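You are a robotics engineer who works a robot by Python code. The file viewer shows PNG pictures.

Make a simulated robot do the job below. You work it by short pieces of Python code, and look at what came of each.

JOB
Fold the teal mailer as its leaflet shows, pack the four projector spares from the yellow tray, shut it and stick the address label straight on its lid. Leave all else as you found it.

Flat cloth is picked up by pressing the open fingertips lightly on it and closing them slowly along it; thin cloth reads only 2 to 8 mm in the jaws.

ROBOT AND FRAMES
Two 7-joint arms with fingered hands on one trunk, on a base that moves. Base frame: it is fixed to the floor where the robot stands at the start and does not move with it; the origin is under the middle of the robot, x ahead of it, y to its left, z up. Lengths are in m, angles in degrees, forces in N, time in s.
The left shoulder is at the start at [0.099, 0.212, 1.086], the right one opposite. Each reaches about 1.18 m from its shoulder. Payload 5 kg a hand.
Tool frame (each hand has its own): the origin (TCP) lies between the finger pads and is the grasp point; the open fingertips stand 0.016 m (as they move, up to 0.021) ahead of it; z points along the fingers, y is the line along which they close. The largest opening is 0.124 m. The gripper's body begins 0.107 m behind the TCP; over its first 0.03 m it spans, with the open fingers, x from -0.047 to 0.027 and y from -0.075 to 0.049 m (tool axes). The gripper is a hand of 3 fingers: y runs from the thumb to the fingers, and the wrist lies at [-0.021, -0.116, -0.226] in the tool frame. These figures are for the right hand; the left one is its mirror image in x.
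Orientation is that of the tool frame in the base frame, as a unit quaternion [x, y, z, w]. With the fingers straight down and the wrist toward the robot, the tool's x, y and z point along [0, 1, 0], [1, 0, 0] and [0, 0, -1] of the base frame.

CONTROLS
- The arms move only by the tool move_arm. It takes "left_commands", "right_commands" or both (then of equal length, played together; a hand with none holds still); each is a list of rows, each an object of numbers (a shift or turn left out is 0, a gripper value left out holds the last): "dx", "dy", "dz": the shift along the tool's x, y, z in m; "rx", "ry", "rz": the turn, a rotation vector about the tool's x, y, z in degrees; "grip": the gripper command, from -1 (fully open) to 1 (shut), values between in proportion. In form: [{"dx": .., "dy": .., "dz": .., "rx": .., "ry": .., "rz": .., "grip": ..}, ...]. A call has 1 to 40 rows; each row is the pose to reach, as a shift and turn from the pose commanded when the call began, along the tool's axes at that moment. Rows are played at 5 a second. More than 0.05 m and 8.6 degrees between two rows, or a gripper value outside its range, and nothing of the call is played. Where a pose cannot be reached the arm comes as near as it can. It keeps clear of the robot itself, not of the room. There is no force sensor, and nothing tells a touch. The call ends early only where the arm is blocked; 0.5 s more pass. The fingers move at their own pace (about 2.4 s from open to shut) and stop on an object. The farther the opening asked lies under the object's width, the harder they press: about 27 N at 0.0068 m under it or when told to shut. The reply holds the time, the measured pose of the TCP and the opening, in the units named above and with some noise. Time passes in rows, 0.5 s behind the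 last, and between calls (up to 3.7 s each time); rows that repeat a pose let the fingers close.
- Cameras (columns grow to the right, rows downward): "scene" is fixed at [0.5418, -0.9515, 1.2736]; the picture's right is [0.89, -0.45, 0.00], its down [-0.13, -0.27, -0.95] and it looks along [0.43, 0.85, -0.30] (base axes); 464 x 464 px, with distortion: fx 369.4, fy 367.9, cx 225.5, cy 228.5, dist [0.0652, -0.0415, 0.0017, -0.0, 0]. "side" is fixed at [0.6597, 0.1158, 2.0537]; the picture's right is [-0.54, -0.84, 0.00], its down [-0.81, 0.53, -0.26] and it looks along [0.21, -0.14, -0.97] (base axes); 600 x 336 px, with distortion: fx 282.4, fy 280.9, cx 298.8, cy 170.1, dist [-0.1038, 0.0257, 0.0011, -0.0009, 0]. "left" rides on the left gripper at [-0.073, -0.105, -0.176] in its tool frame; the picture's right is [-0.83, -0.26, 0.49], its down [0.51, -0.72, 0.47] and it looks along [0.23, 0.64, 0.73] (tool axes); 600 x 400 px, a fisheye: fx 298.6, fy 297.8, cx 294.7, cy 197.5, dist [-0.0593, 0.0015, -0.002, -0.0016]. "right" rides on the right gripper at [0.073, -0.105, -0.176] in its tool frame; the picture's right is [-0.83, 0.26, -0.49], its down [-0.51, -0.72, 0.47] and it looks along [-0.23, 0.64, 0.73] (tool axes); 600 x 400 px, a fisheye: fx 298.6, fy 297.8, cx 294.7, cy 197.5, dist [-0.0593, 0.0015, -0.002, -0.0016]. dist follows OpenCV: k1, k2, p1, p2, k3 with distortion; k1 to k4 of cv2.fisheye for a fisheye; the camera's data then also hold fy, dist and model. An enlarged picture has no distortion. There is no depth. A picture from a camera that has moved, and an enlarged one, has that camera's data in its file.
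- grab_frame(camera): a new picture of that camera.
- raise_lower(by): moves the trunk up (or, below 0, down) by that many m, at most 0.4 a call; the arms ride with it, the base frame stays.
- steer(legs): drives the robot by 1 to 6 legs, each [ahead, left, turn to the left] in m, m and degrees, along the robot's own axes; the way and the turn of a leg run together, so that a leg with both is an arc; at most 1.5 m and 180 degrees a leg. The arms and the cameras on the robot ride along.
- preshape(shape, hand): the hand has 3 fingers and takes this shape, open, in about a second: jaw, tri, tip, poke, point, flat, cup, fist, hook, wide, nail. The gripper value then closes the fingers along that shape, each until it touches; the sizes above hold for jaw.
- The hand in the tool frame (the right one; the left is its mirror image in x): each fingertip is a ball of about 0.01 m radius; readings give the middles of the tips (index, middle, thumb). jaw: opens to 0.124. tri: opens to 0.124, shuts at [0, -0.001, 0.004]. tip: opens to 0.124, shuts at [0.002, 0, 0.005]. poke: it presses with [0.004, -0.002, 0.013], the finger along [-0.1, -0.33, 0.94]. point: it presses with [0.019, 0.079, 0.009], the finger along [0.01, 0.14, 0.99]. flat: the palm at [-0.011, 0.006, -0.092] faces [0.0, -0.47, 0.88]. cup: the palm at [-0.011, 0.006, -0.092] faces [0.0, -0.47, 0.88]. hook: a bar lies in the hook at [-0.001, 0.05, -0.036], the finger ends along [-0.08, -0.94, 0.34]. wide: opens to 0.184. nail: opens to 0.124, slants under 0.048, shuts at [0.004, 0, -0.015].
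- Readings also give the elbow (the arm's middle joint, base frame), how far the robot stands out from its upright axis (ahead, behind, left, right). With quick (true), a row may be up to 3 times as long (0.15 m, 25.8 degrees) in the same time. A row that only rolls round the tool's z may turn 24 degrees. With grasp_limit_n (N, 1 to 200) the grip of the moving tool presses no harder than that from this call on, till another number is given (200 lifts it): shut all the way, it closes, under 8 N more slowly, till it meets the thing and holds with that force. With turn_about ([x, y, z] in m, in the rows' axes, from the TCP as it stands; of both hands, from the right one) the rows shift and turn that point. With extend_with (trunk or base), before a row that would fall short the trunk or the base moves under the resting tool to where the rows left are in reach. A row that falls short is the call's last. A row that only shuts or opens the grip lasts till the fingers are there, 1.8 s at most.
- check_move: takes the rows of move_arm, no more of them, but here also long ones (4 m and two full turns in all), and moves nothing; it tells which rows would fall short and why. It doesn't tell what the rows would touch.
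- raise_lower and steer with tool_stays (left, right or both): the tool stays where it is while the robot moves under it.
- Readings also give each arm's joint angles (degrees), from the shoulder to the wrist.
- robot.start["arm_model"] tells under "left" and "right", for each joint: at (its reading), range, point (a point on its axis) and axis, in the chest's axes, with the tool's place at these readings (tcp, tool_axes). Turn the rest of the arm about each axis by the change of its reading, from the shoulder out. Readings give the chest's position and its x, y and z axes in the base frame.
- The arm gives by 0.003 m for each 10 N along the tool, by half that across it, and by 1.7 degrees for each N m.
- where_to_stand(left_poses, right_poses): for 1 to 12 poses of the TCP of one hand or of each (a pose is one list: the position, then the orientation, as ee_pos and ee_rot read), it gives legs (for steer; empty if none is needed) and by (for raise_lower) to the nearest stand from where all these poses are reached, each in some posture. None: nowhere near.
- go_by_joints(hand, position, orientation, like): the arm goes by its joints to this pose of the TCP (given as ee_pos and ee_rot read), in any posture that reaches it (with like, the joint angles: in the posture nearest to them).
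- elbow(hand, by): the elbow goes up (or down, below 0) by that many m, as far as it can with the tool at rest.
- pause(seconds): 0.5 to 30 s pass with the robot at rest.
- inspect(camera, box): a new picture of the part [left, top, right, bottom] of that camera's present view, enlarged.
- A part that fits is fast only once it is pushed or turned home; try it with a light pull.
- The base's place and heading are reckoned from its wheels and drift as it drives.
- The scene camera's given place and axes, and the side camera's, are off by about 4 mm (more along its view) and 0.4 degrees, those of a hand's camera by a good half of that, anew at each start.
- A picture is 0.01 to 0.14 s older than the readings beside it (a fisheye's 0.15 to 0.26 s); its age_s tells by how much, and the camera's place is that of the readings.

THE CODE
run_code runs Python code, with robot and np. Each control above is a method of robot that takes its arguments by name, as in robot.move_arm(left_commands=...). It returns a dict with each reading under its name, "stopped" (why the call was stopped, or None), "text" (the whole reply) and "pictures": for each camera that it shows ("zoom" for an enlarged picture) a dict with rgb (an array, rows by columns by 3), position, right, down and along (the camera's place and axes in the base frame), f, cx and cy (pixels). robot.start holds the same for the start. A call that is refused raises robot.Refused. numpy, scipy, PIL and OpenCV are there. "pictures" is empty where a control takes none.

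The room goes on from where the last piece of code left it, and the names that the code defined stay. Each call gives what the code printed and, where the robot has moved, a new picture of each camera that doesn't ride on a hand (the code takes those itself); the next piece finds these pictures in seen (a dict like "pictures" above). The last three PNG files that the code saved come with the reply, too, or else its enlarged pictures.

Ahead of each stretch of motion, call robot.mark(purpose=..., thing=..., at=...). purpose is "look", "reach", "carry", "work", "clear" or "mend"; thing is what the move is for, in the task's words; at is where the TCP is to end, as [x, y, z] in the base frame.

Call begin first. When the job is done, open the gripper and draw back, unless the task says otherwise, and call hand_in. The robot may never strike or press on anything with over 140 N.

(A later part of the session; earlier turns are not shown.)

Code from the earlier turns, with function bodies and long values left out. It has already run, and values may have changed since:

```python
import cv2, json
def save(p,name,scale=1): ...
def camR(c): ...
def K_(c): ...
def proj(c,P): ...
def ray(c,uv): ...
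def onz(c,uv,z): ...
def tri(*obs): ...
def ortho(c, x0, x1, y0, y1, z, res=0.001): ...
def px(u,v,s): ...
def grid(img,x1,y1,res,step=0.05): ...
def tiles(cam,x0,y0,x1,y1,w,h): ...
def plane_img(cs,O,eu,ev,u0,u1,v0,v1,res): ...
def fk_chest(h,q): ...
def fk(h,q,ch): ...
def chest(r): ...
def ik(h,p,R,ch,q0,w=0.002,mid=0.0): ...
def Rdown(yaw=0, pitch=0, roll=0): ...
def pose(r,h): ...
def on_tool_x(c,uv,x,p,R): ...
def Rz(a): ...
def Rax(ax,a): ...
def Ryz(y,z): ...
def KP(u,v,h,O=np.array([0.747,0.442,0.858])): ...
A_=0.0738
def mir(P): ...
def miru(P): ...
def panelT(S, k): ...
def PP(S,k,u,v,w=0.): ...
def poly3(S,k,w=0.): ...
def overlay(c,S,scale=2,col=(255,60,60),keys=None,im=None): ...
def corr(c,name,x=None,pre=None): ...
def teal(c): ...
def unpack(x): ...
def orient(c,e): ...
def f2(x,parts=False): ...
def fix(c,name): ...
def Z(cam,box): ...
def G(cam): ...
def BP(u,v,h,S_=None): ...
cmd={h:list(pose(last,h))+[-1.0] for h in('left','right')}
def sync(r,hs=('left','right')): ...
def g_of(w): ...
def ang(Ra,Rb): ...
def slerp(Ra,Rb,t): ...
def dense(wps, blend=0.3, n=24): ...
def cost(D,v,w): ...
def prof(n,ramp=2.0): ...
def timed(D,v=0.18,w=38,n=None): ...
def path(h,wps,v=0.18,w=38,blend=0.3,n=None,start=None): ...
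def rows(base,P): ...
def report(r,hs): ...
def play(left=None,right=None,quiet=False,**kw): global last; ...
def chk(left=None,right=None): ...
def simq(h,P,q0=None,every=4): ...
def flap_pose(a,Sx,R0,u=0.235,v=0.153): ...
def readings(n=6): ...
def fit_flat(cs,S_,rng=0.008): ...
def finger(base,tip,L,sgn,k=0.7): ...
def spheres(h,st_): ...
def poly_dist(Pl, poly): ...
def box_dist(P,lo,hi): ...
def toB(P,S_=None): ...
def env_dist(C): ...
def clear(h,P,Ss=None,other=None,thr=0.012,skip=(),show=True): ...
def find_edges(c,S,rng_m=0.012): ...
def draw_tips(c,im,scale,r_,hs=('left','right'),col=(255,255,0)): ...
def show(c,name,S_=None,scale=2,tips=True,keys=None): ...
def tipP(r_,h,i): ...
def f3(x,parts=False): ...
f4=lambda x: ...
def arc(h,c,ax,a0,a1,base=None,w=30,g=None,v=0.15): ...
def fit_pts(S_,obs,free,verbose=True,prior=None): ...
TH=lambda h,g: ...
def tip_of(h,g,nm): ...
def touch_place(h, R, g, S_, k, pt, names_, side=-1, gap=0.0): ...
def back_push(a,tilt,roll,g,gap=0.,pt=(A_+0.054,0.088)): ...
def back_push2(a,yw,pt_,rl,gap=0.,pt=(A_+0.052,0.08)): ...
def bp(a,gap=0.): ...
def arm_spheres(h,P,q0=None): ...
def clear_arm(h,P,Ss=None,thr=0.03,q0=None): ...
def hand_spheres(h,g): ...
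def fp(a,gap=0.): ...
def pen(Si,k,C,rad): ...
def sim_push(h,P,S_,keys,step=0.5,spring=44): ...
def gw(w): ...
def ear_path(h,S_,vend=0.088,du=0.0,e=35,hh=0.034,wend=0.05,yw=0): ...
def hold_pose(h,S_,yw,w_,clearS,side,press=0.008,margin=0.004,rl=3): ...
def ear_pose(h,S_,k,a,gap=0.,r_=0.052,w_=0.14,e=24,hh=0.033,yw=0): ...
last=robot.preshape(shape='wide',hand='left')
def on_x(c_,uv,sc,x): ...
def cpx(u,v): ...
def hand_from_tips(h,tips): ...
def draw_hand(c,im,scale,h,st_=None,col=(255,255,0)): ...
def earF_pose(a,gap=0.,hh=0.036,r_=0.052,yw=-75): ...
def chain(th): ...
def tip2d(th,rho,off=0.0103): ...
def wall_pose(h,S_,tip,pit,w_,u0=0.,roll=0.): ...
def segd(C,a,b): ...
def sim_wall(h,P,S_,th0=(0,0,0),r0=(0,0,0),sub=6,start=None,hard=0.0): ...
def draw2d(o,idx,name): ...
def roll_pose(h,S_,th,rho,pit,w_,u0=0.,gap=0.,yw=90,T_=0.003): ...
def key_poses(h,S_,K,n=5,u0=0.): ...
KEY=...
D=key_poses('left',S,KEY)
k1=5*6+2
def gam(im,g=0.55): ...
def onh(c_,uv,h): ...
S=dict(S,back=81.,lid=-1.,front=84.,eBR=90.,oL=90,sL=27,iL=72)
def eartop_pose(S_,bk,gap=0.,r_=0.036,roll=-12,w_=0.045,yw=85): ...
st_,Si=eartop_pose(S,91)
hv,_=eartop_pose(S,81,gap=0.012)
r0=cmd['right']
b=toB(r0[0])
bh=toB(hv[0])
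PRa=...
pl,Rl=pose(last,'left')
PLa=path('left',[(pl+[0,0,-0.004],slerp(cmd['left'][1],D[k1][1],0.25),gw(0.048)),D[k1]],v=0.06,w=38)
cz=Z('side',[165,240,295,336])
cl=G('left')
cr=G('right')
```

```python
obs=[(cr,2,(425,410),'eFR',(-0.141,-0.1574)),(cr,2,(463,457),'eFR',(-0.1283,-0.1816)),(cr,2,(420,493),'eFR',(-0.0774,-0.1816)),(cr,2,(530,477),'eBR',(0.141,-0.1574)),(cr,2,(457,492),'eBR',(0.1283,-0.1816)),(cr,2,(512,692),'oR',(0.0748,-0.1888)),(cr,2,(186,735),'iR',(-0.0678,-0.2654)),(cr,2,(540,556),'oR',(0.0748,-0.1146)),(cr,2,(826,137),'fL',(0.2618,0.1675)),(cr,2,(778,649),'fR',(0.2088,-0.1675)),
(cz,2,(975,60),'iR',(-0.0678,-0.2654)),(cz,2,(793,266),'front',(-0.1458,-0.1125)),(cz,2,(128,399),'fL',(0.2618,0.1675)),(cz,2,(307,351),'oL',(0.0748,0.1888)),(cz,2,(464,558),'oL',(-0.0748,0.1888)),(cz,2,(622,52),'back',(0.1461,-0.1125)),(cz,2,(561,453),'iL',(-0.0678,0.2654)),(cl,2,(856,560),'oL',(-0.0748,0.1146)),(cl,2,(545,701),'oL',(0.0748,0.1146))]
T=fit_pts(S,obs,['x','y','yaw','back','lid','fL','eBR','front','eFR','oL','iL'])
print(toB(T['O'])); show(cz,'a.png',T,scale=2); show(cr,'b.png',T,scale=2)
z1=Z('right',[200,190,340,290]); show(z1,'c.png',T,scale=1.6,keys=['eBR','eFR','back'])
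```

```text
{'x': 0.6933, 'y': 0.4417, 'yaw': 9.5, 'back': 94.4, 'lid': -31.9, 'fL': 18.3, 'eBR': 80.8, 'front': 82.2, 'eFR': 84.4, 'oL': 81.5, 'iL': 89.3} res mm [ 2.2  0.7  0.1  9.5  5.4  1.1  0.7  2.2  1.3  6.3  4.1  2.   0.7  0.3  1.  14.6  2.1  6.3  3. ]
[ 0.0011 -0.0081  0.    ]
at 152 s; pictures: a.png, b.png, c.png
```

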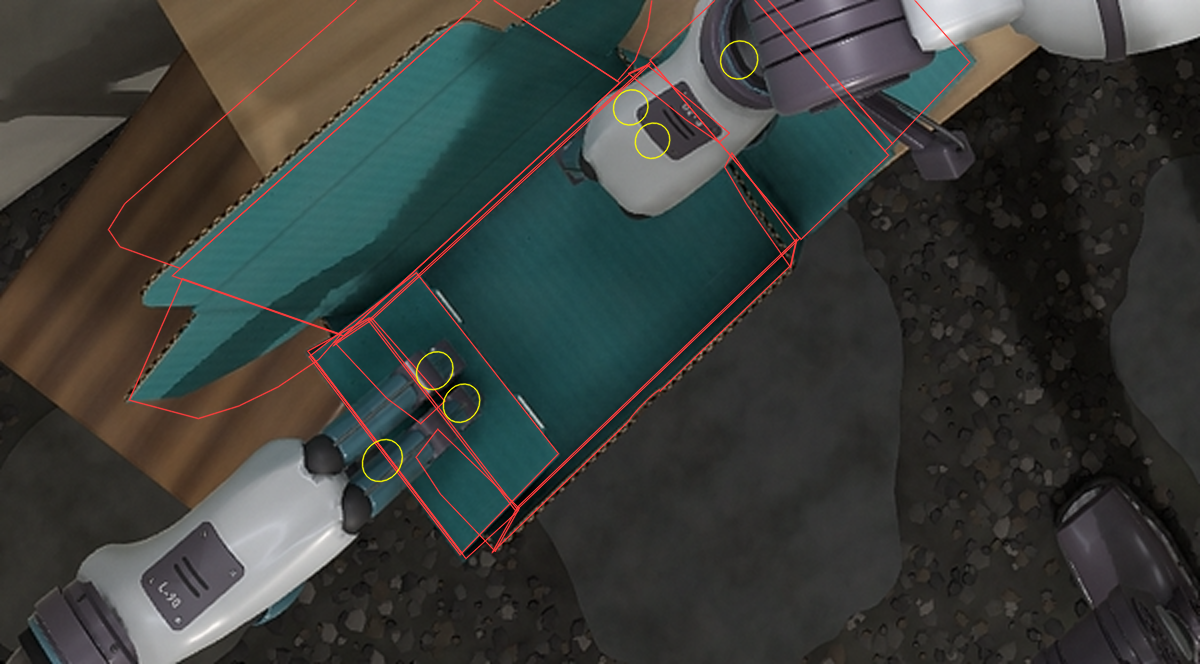

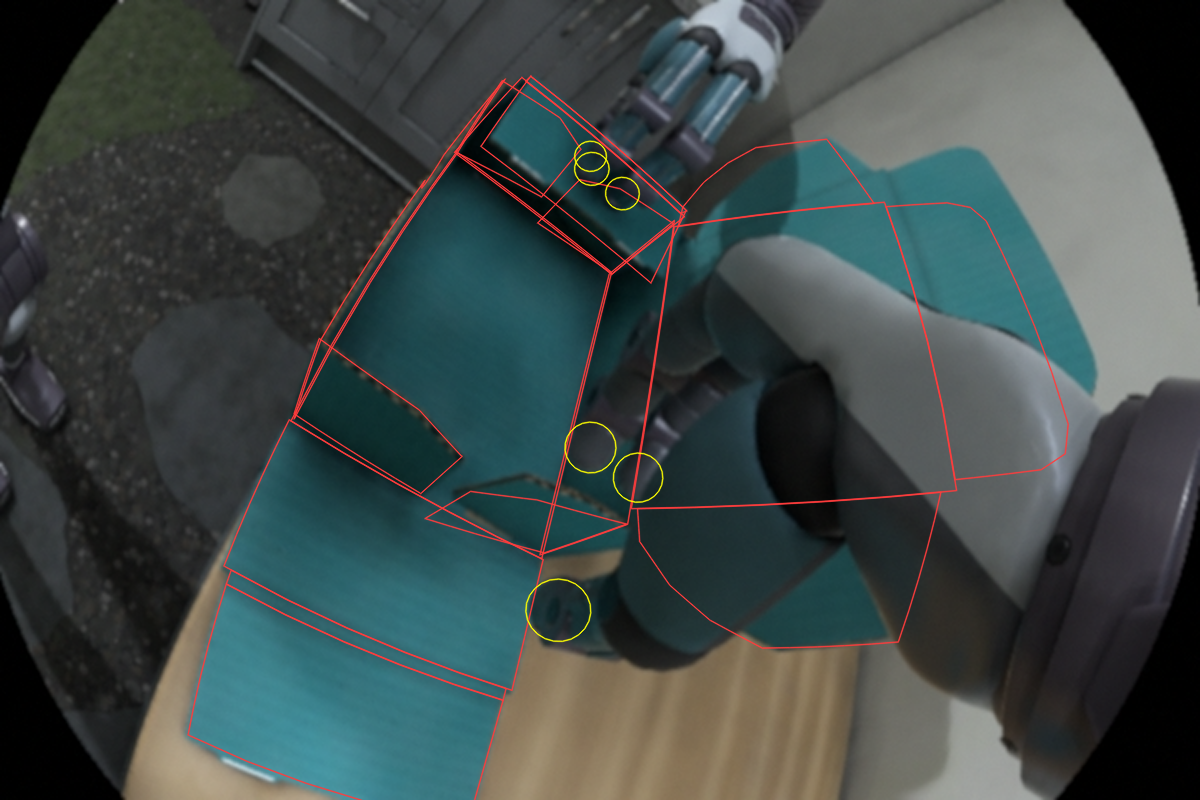

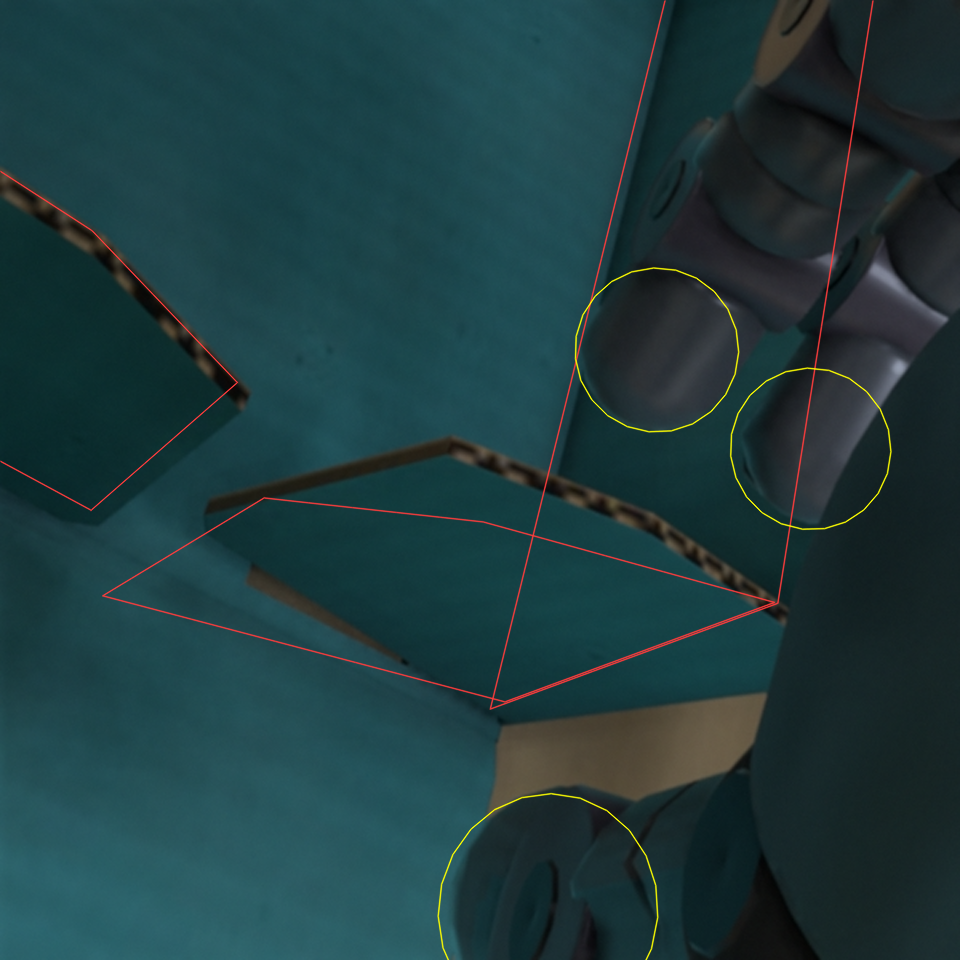

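```python
obs2=[o_ for o_ in obs if o_[3] not in('eBR',)]+[(z1,1.6,(452,445),'eBR',(0.1283,-0.1816,-0.001)),(z1,1.6,(208,512),'eBR',(0.0774,-0.1816,-0.001)),(z1,1.6,(652,519),'eBR',(0.141,-0.1574,-0.001)),(z1,1.6,(500,725),'oR',(0.0748,-0.1146)),(z1,1.6,(245,400),'eFR',(-0.1283,-0.1816,-0.001)),(cz,2,(192,312),'lid',(0.2908,0.1047))]
T=fit_pts(S,obs2,['x','y','yaw','back','lid','fL','eBR','front','eFR','oL','iL'])
print(toB(T['O'])); show(cz,'a.png',T,scale=2); show(z1,'c.png',T,scale=1.6,keys=['eBR','eFR','back'])
```

```text
{'x': 0.6935, 'y': 0.4406, 'yaw': 9.4, 'back': 79.6, 'lid': 0.7, 'fL': 1.9, 'eBR': 90.7, 'front': 82.7, 'eFR': 85.5, 'oL': 80.5, 'iL': 90.1} res mm [2.1 0.5 0.  0.8 0.5 2.9 1.2 2.2 2.9 2.2 3.6 0.6 0.7 6.8 2.4 7.  3.8 0.1 2.5 0.7 1.2 1.7 2. ]
[ 0.0011 -0.0093  0.    ]
at 152 s; pictures: a.png, c.png
```

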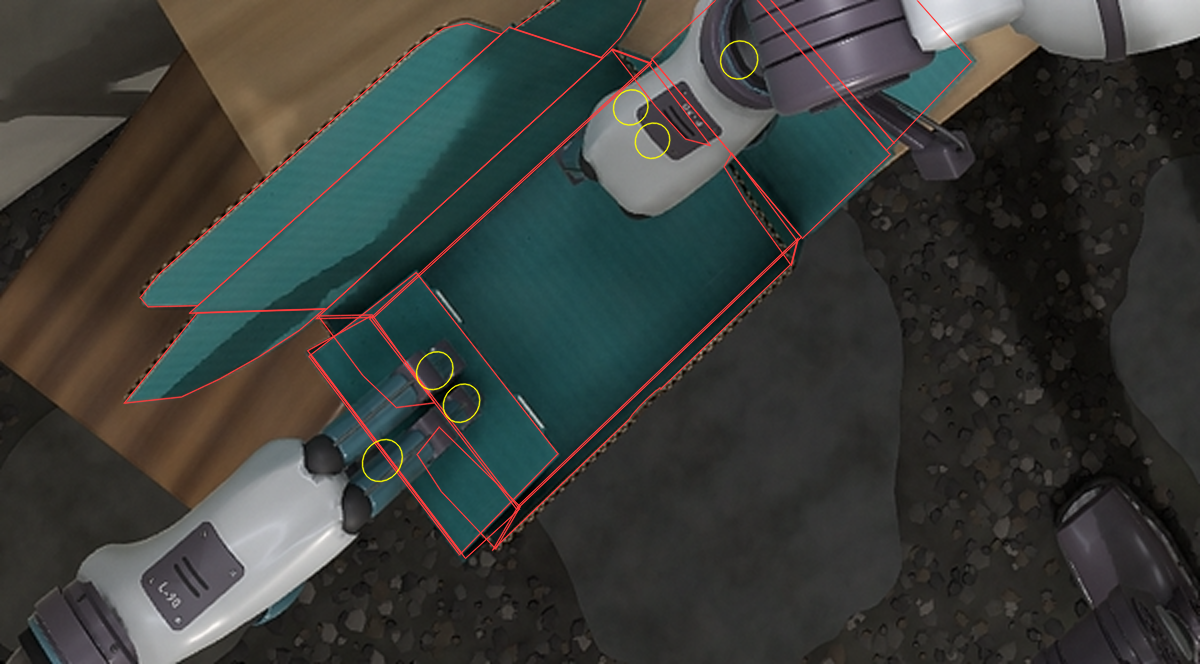

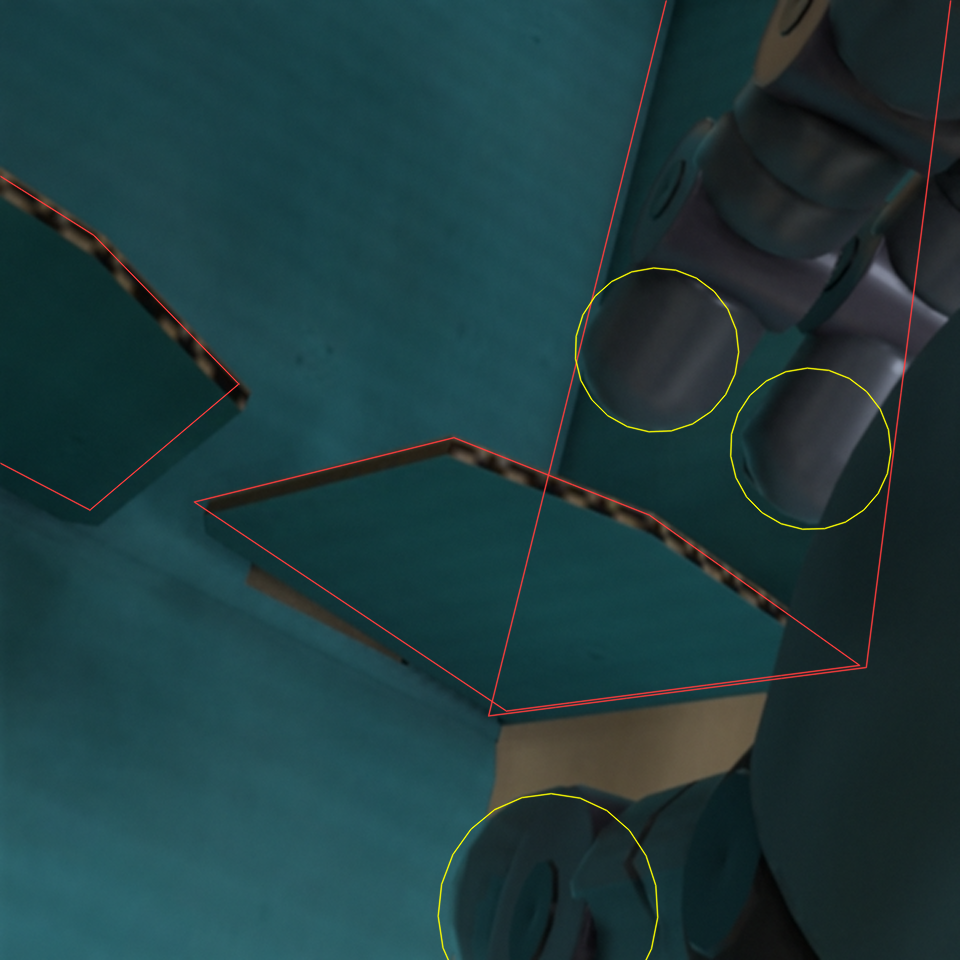

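```python
S=dict(T)
hv2,_=eartop_pose(S,S['back'],gap=0.007)
W=[hv2,eartop_pose(S,S['back'],gap=0.0)[0],eartop_pose(S,85,gap=-0.0005)[0],eartop_pose(S,91.5,gap=-0.001)[0],eartop_pose(S,91.5,gap=-0.003)[0]]
PRa=path('right',W,v=0.03,blend=0.2)
D=key_poses('left',S,KEY)
tl=(D[k1][0]+BP(0,-0.001,0)-BP(0,0,0),D[k1][1],D[k1][2])
PLa=[tuple(cmd['left'])]*(len(PRa)-1)+path('left',[tl],v=0.02)
print(len(PRa),len(PLa))
play(PLa,PRa)
St=dict(S,back=91,oL=90,sL=27,iL=72)
cz=Z('side',[165,240,295,336]); show(cz,'a.png',St,scale=2)
cl=G('left'); show(cl,'b.png',St,scale=2)
cr=G('right'); show(cr,'c.png',St,scale=2)
```

```text
8 12
t 155.2 rows 12
left pos [0.6756 0.5372 0.9233] err mm [1.5 2.7 1.1] deg [-0.2 -0.1  0. ] w 0.0485 q [22.9, 54.5, -0.1, 111.2, 112.6, -72.3, -66.1] 
   tips [[-0.0083, 0.0343, 0.0049], [0.015, 0.0333, 0.0047], [0.0005, -0.0365, 0.0038]]
right pos [0.7324 0.3051 0.9315] err mm [-0.7  2.4  5.3] deg [ 0.6 -0.6 -0.2] w 0.045 q [91.0, 38.2, -80.5, 116.1, 74.3, -54.0, -23.1] 
   tips [[0.0085, 0.033, 0.0049], [-0.0158, 0.0318, 0.0049], [0.0007, -0.0345, 0.0041]]
at 155 s; pictures: scene, side, a.png, b.png, c.png
```

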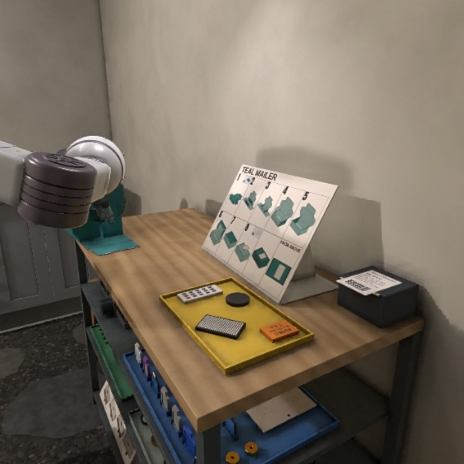

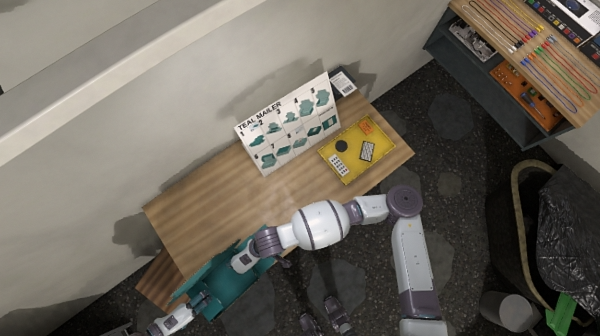

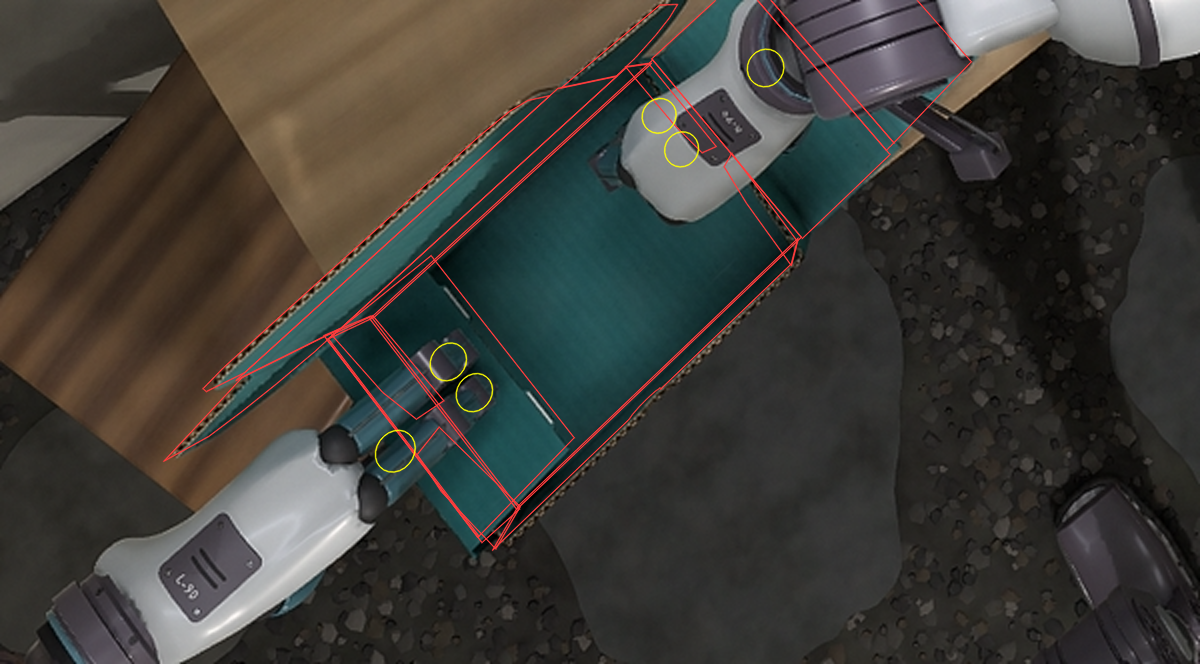

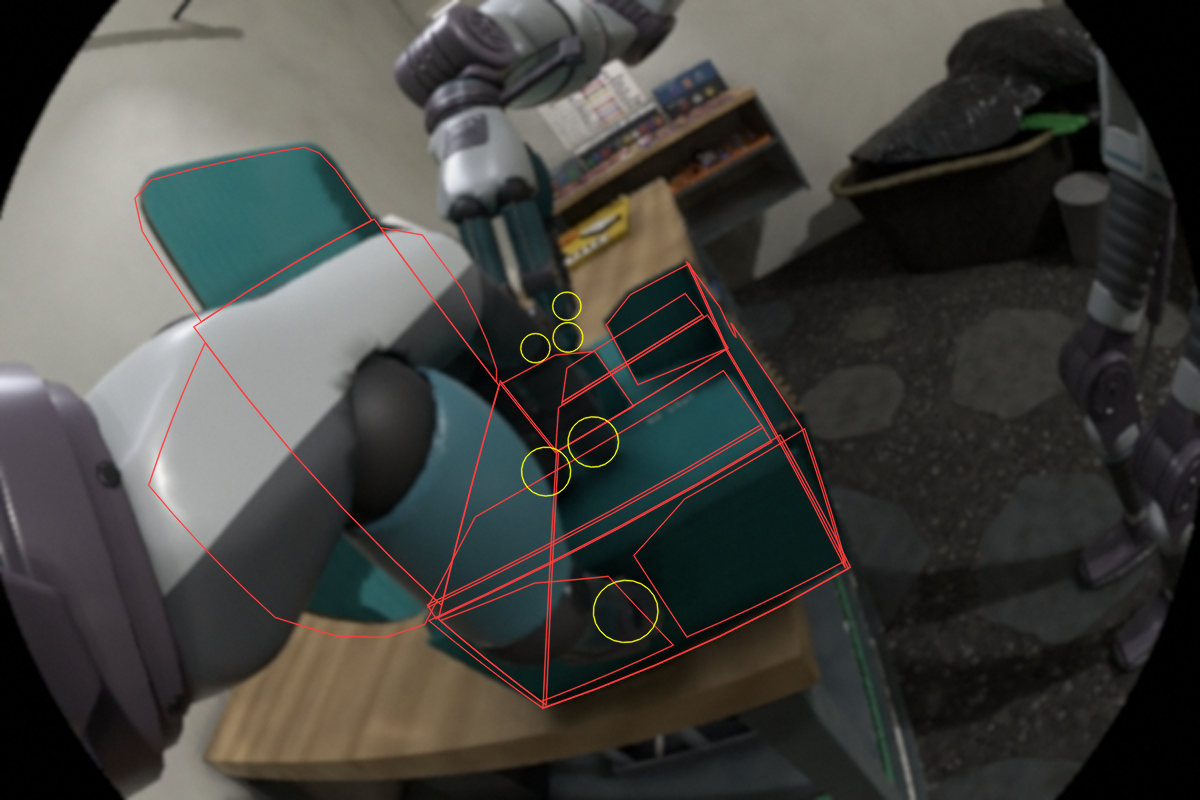

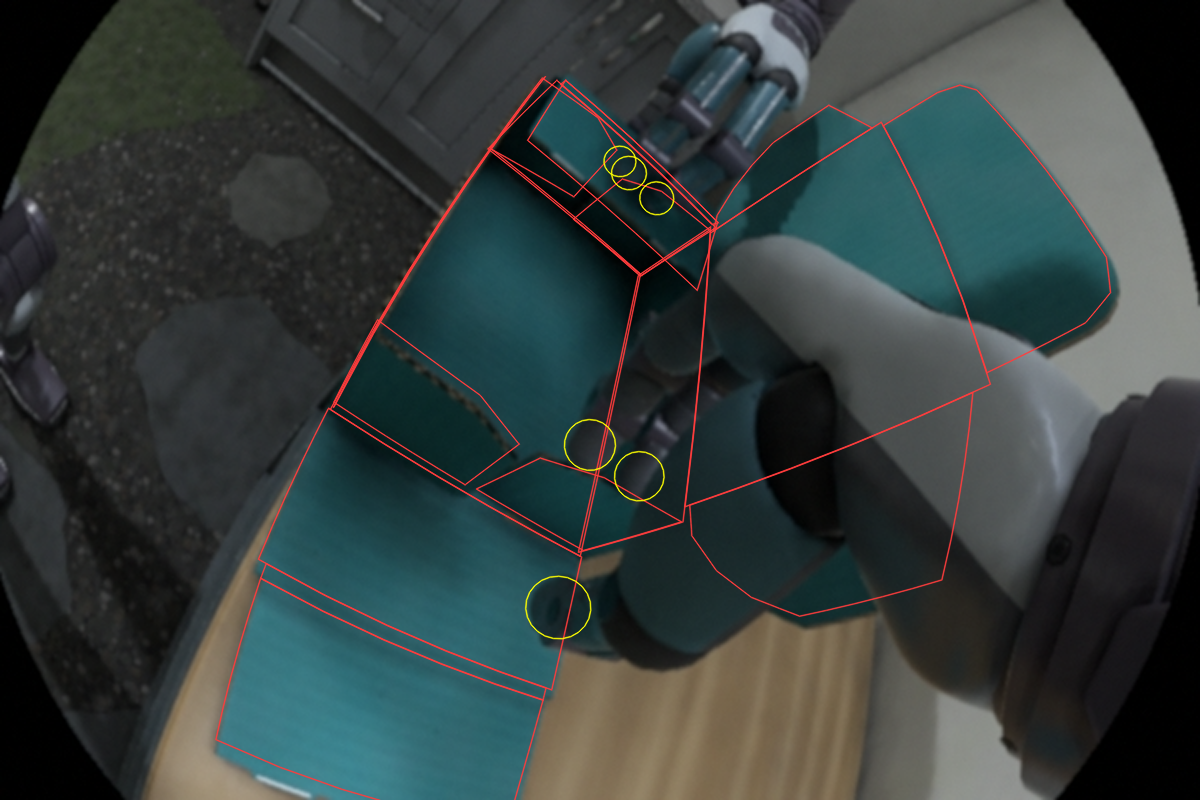

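```python
z2=Z('side',[190,270,245,325]); z3=Z('left',[300,160,450,310]); z1=Z('right',[225,20,375,170])
show(z2,'a.png',St,scale=1.6,keys=['oL','sL','iL','front','back','base'],tips=False)
for z_,n_ in ((z3,'b.png'),(z1,'c.png')):
    im=gam(cv2.resize(z_['rgb'],None,fx=1.6,fy=1.6,interpolation=cv2.INTER_CUBIC)); overlay(z_,St,1.6,im=im,keys=['oL','sL','iL','front','back']); save(im,n_)
p,R=pose(last,'left'); print([toB(p+R@np.array(t)).round(4) for t in last['left_fingertips']])
```

```text
[array([-0.0102,  0.0653,  0.0812]), array([0.0131, 0.0663, 0.081 ]), array([-0.0014,  0.1293,  0.051 ])]
at 155 s; pictures: a.png, b.png, c.png
```

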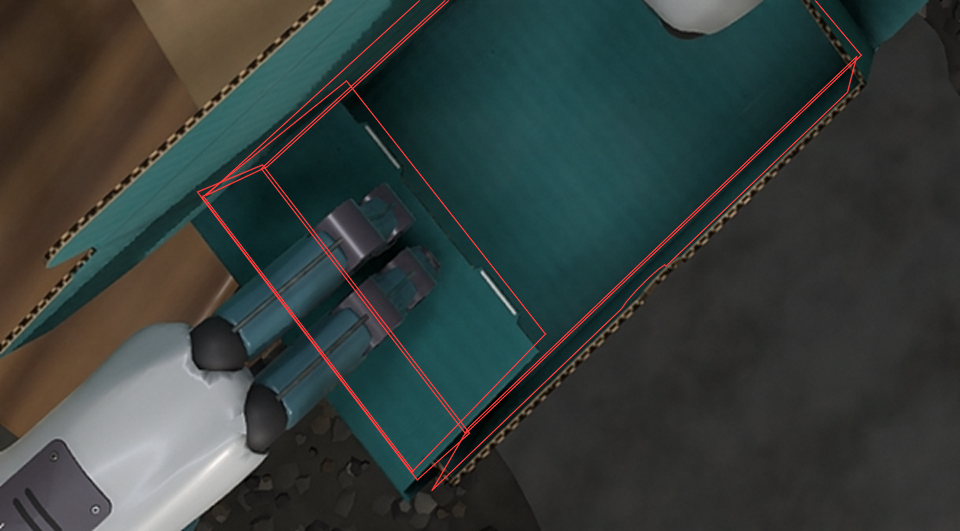

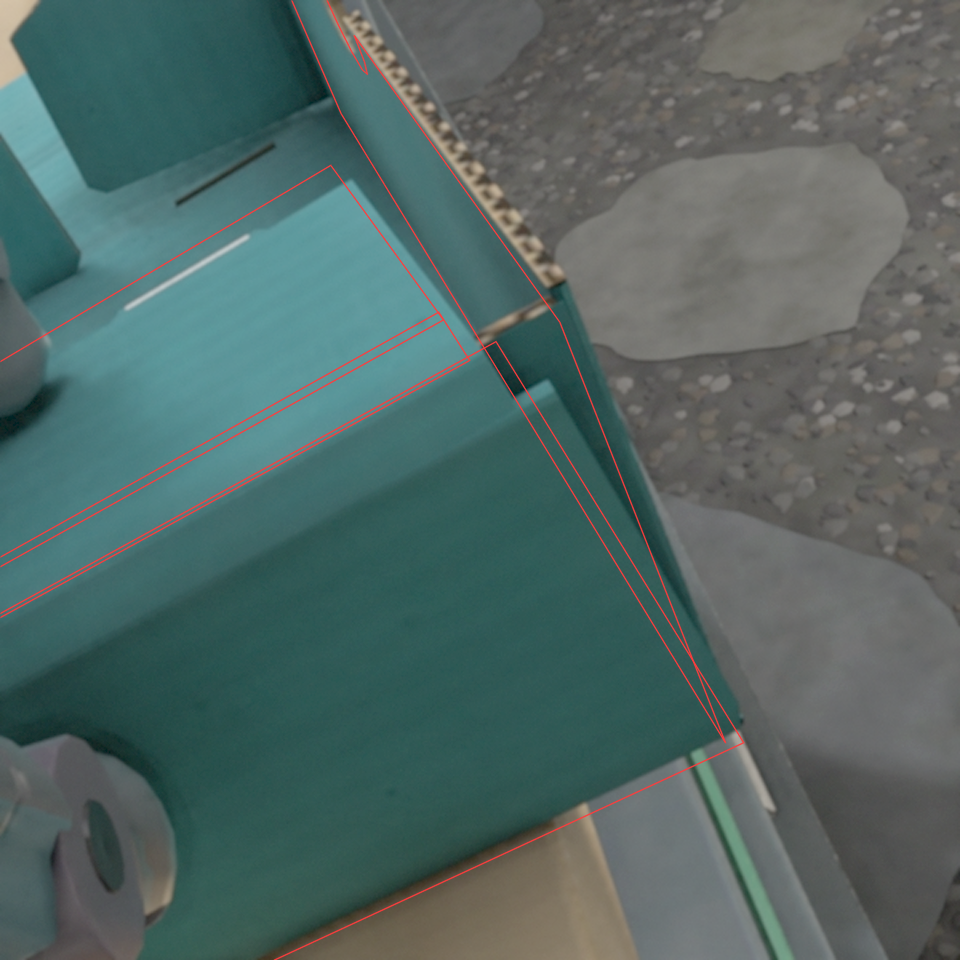

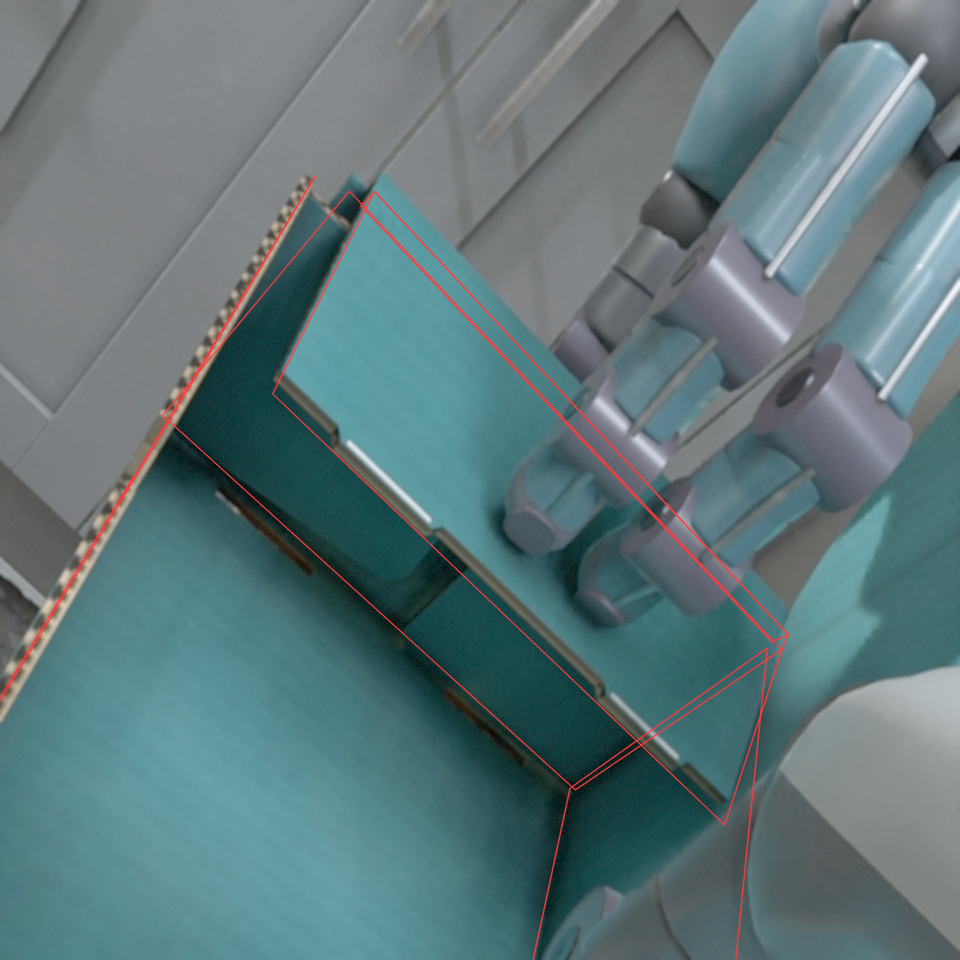

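```python
obs=[(z3,1.6,(557,283),'front',(-0.1458,0.1125,-0.001)),(z1,1.6,(308,182),'front',(-0.1458,0.1125,-0.001)),(z2,1.6,(862,85),'front',(-0.1458,-0.1125,-0.001)),(z3,1.6,(548,381),'oL',(-0.0748,0.1888,-0.001)),(z1,1.6,(354,176),'oL',(-0.0748,0.1888,-0.001)),(z2,1.6,(405,497),'oL',(-0.0748,0.1888,-0.002)),(z3,1.6,(741,722),'oL',(-0.0748,0.1146,-0.002)),(z3,1.6,(351,181),'iL',(-0.0678,0.2654,-0.002)),(z1,1.6,(281,374),'iL',(-0.0678,0.2654,-0.002)),(z2,1.6,(537,352),'iL',(-0.0678,0.2654,-0.002)),(z1,1.6,(727,797),'iL',(0.0678,0.2654,-0.002)),(z3,1.6,(487,358),'sL',(-0.0711,0.1953,-0.002)),(z1,1.6,(383,173),'sL',(-0.0711,0.1953,-0.002)),(cr,2,(551,697),'oR',(0.0748,-0.1888)),(cr,2,(214,747),'iR',(-0.0678,-0.2654))]
T=fit_pts(St,obs,['x','y','z','yaw','front','oL','sL','iL']); print(toB(T['O']))
def pinch_pose(h,S_,th,rho,ht,push=0.002,u0=0.):
    # fingertips on the inner panel at rho, thumb on the outer wall at height ht
    f_=tip2d(th,rho); t_=np.array([0.1156+0.0102-push,ht]); d=t_-f_; s=np.linalg.norm(d); pit=np.degrees(np.arctan2(-d[1],d[0]))
    return wall_pose(h,S_,f_,pit-np.degrees(np.arctan2(-0.0013,s))*1.0,max(s-0.0202,0.0),u0)
T['O'][2]=S['O'][2]
K2=[((90,27,72),0.045,0.056),((90,30,80),0.045,0.060),((90,33,88),0.045,0.060),((90,37,95),0.045,0.058),((90,44,96),0.045,0.055),((90,51,96),0.045,0.051),((90,58,96),0.044,0.047),((90,65,96),0.044,0.043),((90,72,96),0.044,0.039),((90,79,96),0.043,0.036),((90,84,96),0.043,0.034)]
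Q=[pinch_pose('left',T,*k) for k in K2]
prev=cmd['left']
for k,q_ in zip(K2,Q):
    C,rad,nm=spheres('left',q_); print(sum(k[0]),toB(q_[0],T).round(4),'w',round((1-q_[2])/2*0.184,4),'turn',round(ang(prev[1],q_[1]),1),'th',toB(C[nm.index('thT')],T).round(4),'idx',toB(C[nm.index('idxT')],T).round(4)); prev=q_
clear('left',Q,[dict(T,oL=k[0][0],sL=k[0][1],iL=k[0][2]) for k in K2],other=[cmd['right']],thr=0.006); simq('left',Q)
```

```text
{'x': 0.6935, 'y': 0.4356, 'z': 0.8525, 'yaw': 9.6, 'front': 83.1, 'oL': 80.5, 'sL': 26.0, 'iL': 83.3} res mm [1.5 1.6 2.  1.7 1.2 1.3 0.2 0.6 1.1 2.9 0.6 1.6 1.4 1.2 1.4]
[-0.0008 -0.0049 -0.0003]
189 [-0.0038  0.0957  0.0729] w 0.0436 turn 0.7 th [-0.0038  0.1234  0.0562] idx [-0.0123  0.0656  0.0821]
200 [-0.0038  0.095   0.0705] w 0.0395 turn 11.4 th [-0.0038  0.1235  0.0601] idx [-0.0123  0.0655  0.0731]
211 [-0.0037  0.0957  0.066 ] w 0.0366 turn 8.3 th [-0.0037  0.1244  0.0599] idx [-0.0122  0.0672  0.0643]
222 [-0.0038  0.0963  0.0608] w 0.0333 turn 6.5 th [-0.0037  0.1234  0.058 ] idx [-0.0122  0.0704  0.0559]
230 [-0.0037  0.0975  0.0563] w 0.0306 turn 3.3 th [-0.0037  0.1233  0.055 ] idx [-0.0122  0.0733  0.05  ]
237 [-0.0037  0.0992  0.0519] w 0.0276 turn 1.3 th [-0.0037  0.1237  0.051 ] idx [-0.0122  0.0764  0.0452]
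244 [-0.0038  0.1011  0.0481] w 0.0234 turn 0.1 th [-0.0037  0.1234  0.047 ] idx [-0.0123  0.0805  0.0416]
251 [-0.0038  0.1035  0.0441] w 0.0193 turn 0.4 th [-0.0038  0.124   0.043 ] idx [-0.0122  0.0846  0.0377]
258 [-0.0038  0.1059  0.0405] w 0.0147 turn 0.2 th [-0.0038  0.1243  0.039 ] idx [-0.0123  0.0892  0.0343]
265 [-0.0037  0.108   0.038 ] w 0.0096 turn 1.3 th [-0.0038  0.1234  0.036 ] idx [-0.0122  0.0942  0.0325]
270 [-0.0038  0.1101  0.0362] w 0.006 turn 0.2 th [-0.0037  0.1238  0.034 ] idx [-0.0123  0.0978  0.0309]
left 11 rows: eBL/midT 2@10, eBL/thT 4@6, eFL/th3 3@6, eFL/thT -4@9, iL/idx3 6@10, iL/idxT -0@4, iL/midT -0@4, iL/thT 4@10, oL/th3 4@4, oL/thT -3@4, sL/th3 5@3, sL/thT 5@1
0 [0.674 0.529 0.926] [ 23.  55.  -1. 113. 112. -71. -64.] 0.0 0.0 elbow [0.24 0.85 1.  ]
4 [0.674 0.531 0.909] [ 40.  58. -18. 120.  86. -81. -43.] 0.0 0.0 elbow [0.31 0.86 1.04]
8 [0.672 0.539 0.893] [ 39.  59. -19. 119.  85. -81. -44.] 0.0 0.0 elbow [0.31 0.86 1.04]
10 [0.671 0.544 0.889] [ 37.  59. -17. 118.  86. -79. -46.] 0.0 0.0 elbow [0.3  0.86 1.04]
at 155 s; pictures: none, as the robot has not moved
```

```python
S=dict(T)
K2=[((90,27,76),0.046,0.058),((90,30,82),0.046,0.063),((90,33,88),0.046,0.065),((90,35,92),0.046,0.065),((90,37,96),0.046,0.064)]
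Q=[pinch_pose('left',S,*k,push=0.001) for k in K2]
P=timed([tuple(cmd['left'])]+Q,v=0.04,w=30)
print(len(P),[round((1-p_[2])/2*0.184,4) for p_ in P])
robot.mark(purpose='work',thing='teal mailer: left inner side panel',at=[float(x) for x in P[-1][0]])
play(P,grasp_limit_n=25)
St=dict(S,oL=90,sL=37,iL=96)
z2=Z('side',[190,270,245,325]); z3=Z('left',[300,160,450,310]); z1=Z('right',[225,20,375,170])
show(z2,'a.png',St,scale=1.6,keys=['oL','sL','iL','front','back','base'],tips=False)
for z_,n_ in ((z3,'b.png'),(z1,'c.png')):
    im=gam(cv2.resize(z_['rgb'],None,fx=1.6,fy=1.6,interpolation=cv2.INTER_CUBIC)); overlay(z_,St,1.6,im=im,keys=['oL','sL','iL','front','back']); save(im,n_)
p,R=pose(last,'left'); print([toB(p+R@np.array(t)).round(4) for t in last['left_fingertips']])
```

```text
8 [np.float64(0.0462), np.float64(0.0429), np.float64(0.0414), np.float64(0.04), np.float64(0.0388), np.float64(0.0374), np.float64(0.0359), np.float64(0.0354)]
t 157.3 rows 8
left pos [0.675  0.5288 0.9199] err mm [ 1.2 -1.2  4.1] deg [-1.4 -0.3 -0.3] w 0.0377 q [43.6, 59.4, -21.6, 120.3, 85.3, -82.6, -40.9] 
   tips [[-0.0092, 0.0258, 0.0036], [0.0155, 0.028, 0.0038], [-0.0002, -0.0335, 0.0043]]
[array([-0.012 ,  0.0698,  0.0604]), array([0.0126, 0.0675, 0.0599]), array([-0.0027,  0.1287,  0.0669])]
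at 157 s; pictures: scene, side, a.png, b.png, c.png
```

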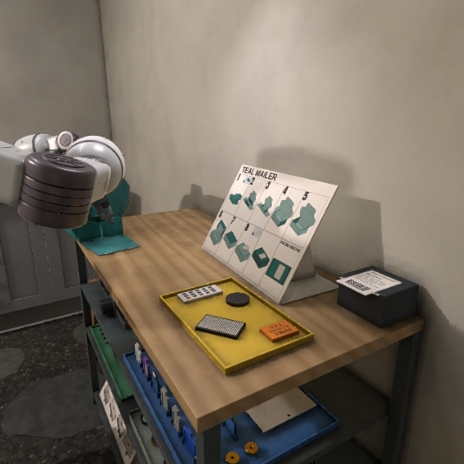

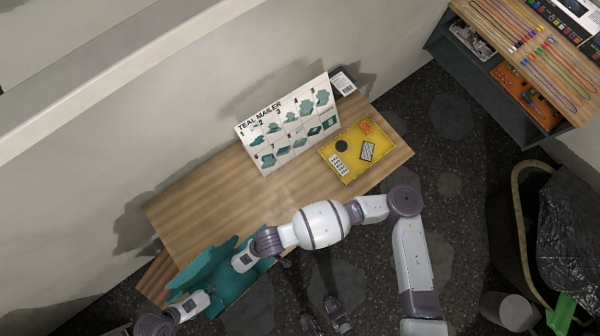

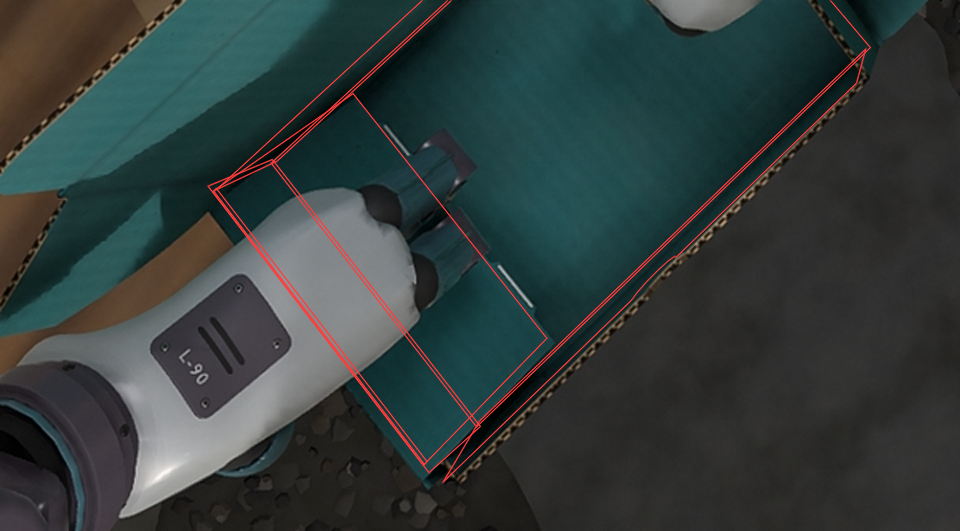

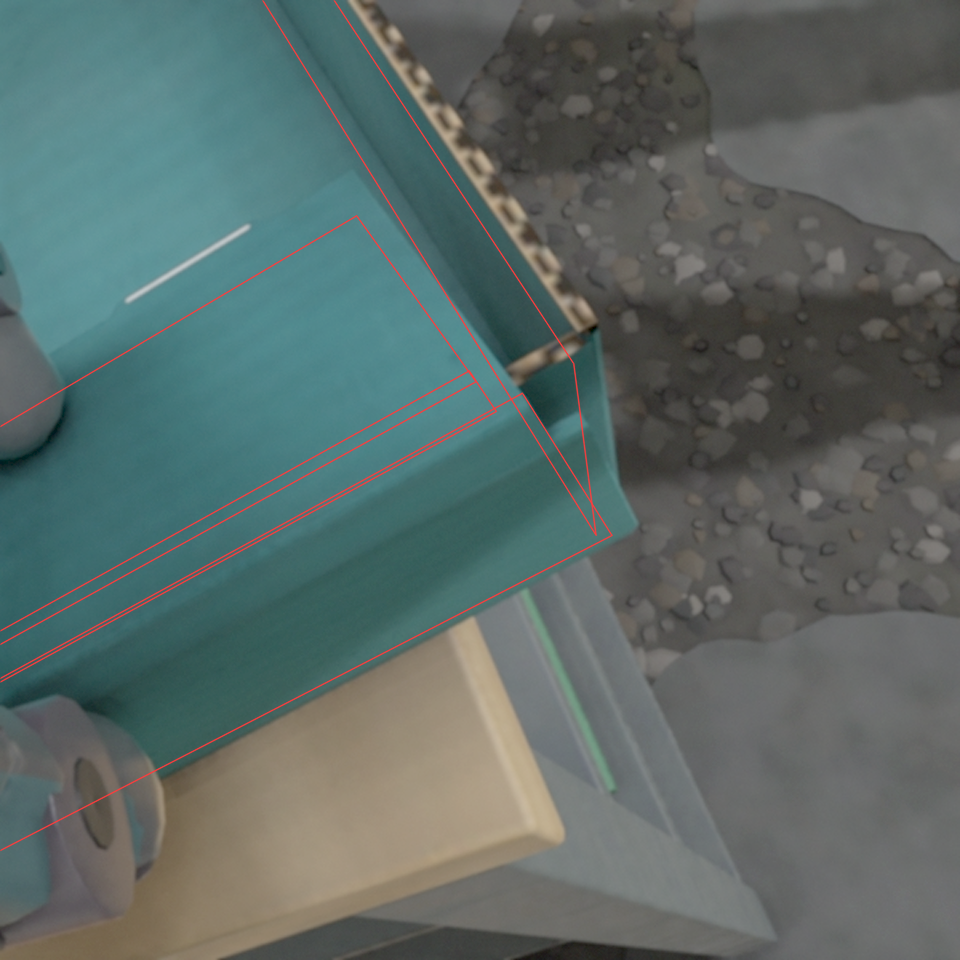

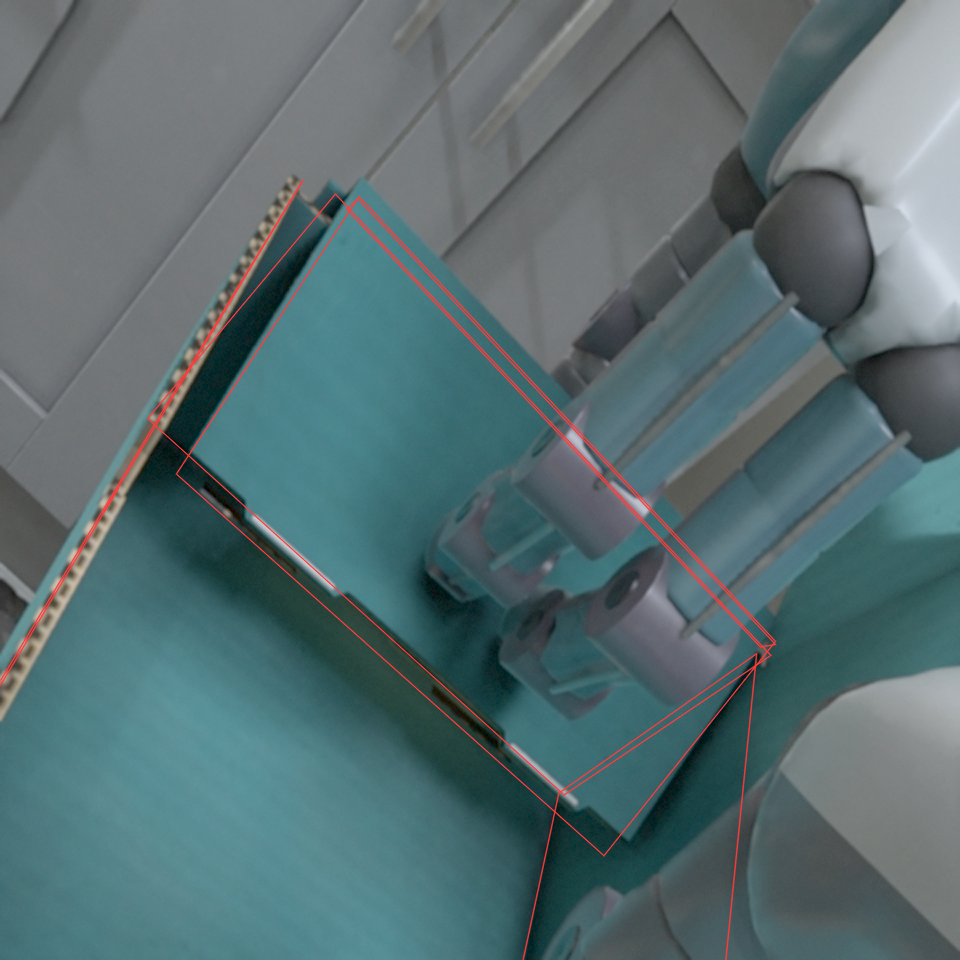

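```python
obs=[(z3,1.6,(588,324),'front',(-0.1458,0.1125,-0.001)),(z1,1.6,(293,181),'front',(-0.1458,0.1125,-0.001)),(z2,1.6,(865,77),'front',(-0.1458,-0.1125,-0.001)),(z3,1.6,(584,422),'oL',(-0.0748,0.1888,-0.001)),(z1,1.6,(331,181),'oL',(-0.0748,0.1888,-0.001)),(z2,1.6,(427,489),'oL',(-0.0748,0.1888,-0.002)),(z3,1.6,(637,523),'oL',(-0.0748,0.1146,-0.002)),(z3,1.6,(356,168),'iL',(-0.0678,0.2654,-0.002)),(z1,1.6,(190,453),'iL',(-0.0678,0.2654,-0.002)),(z2,1.6,(552,343),'iL',(-0.0678,0.2654,-0.002)),(z1,1.6,(629,839),'iL',(0.0678,0.2654,-0.002)),(z3,1.6,(521,400),'sL',(-0.0711,0.1953,-0.002)),(z1,1.6,(362,177),'sL',(-0.0711,0.1953,-0.002))]
T=fit_pts(St,obs,['x','y','z','yaw','front','oL','sL','iL']); print(toB(T['O']))
cz=Z('side',[165,220,305,336]); show(cz,'a.png',T,scale=2)
cr=G('right'); show(cr,'b.png',T,scale=2)
z4=Z('right',[220,180,360,290]); im=gam(cv2.resize(z4['rgb'],None,fx=1.6,fy=1.6,interpolation=cv2.INTER_CUBIC)); overlay(z4,T,1.6,im=im,keys=['eBR','eFR','back']); save(im,'c.png')
report(last,['right'])
```

```text
{'x': 0.692, 'y': 0.4327, 'z': 0.8518, 'yaw': 10.1, 'front': 84.1, 'oL': 84.4, 'sL': 35.8, 'iL': 94.0} res mm [1.4 1.7 0.9 1.7 1.5 2.2 2.  1.8 1.9 1.1 1.6 0.4 2. ]
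[-0.002  -0.0027 -0.001 ]
right pos [0.7342 0.3034 0.9316] err mm [1.1 0.7 5.4] deg [ 0.9 -0.8 -0.3] w 0.045 q [91.0, 38.2, -80.5, 116.1, 74.2, -53.8, -23.0] 
   tips [[0.0085, 0.033, 0.0049], [-0.016, 0.0331, 0.0054], [0.0007, -0.0345, 0.0041]]
at 157 s; pictures: a.png, b.png, c.png
```

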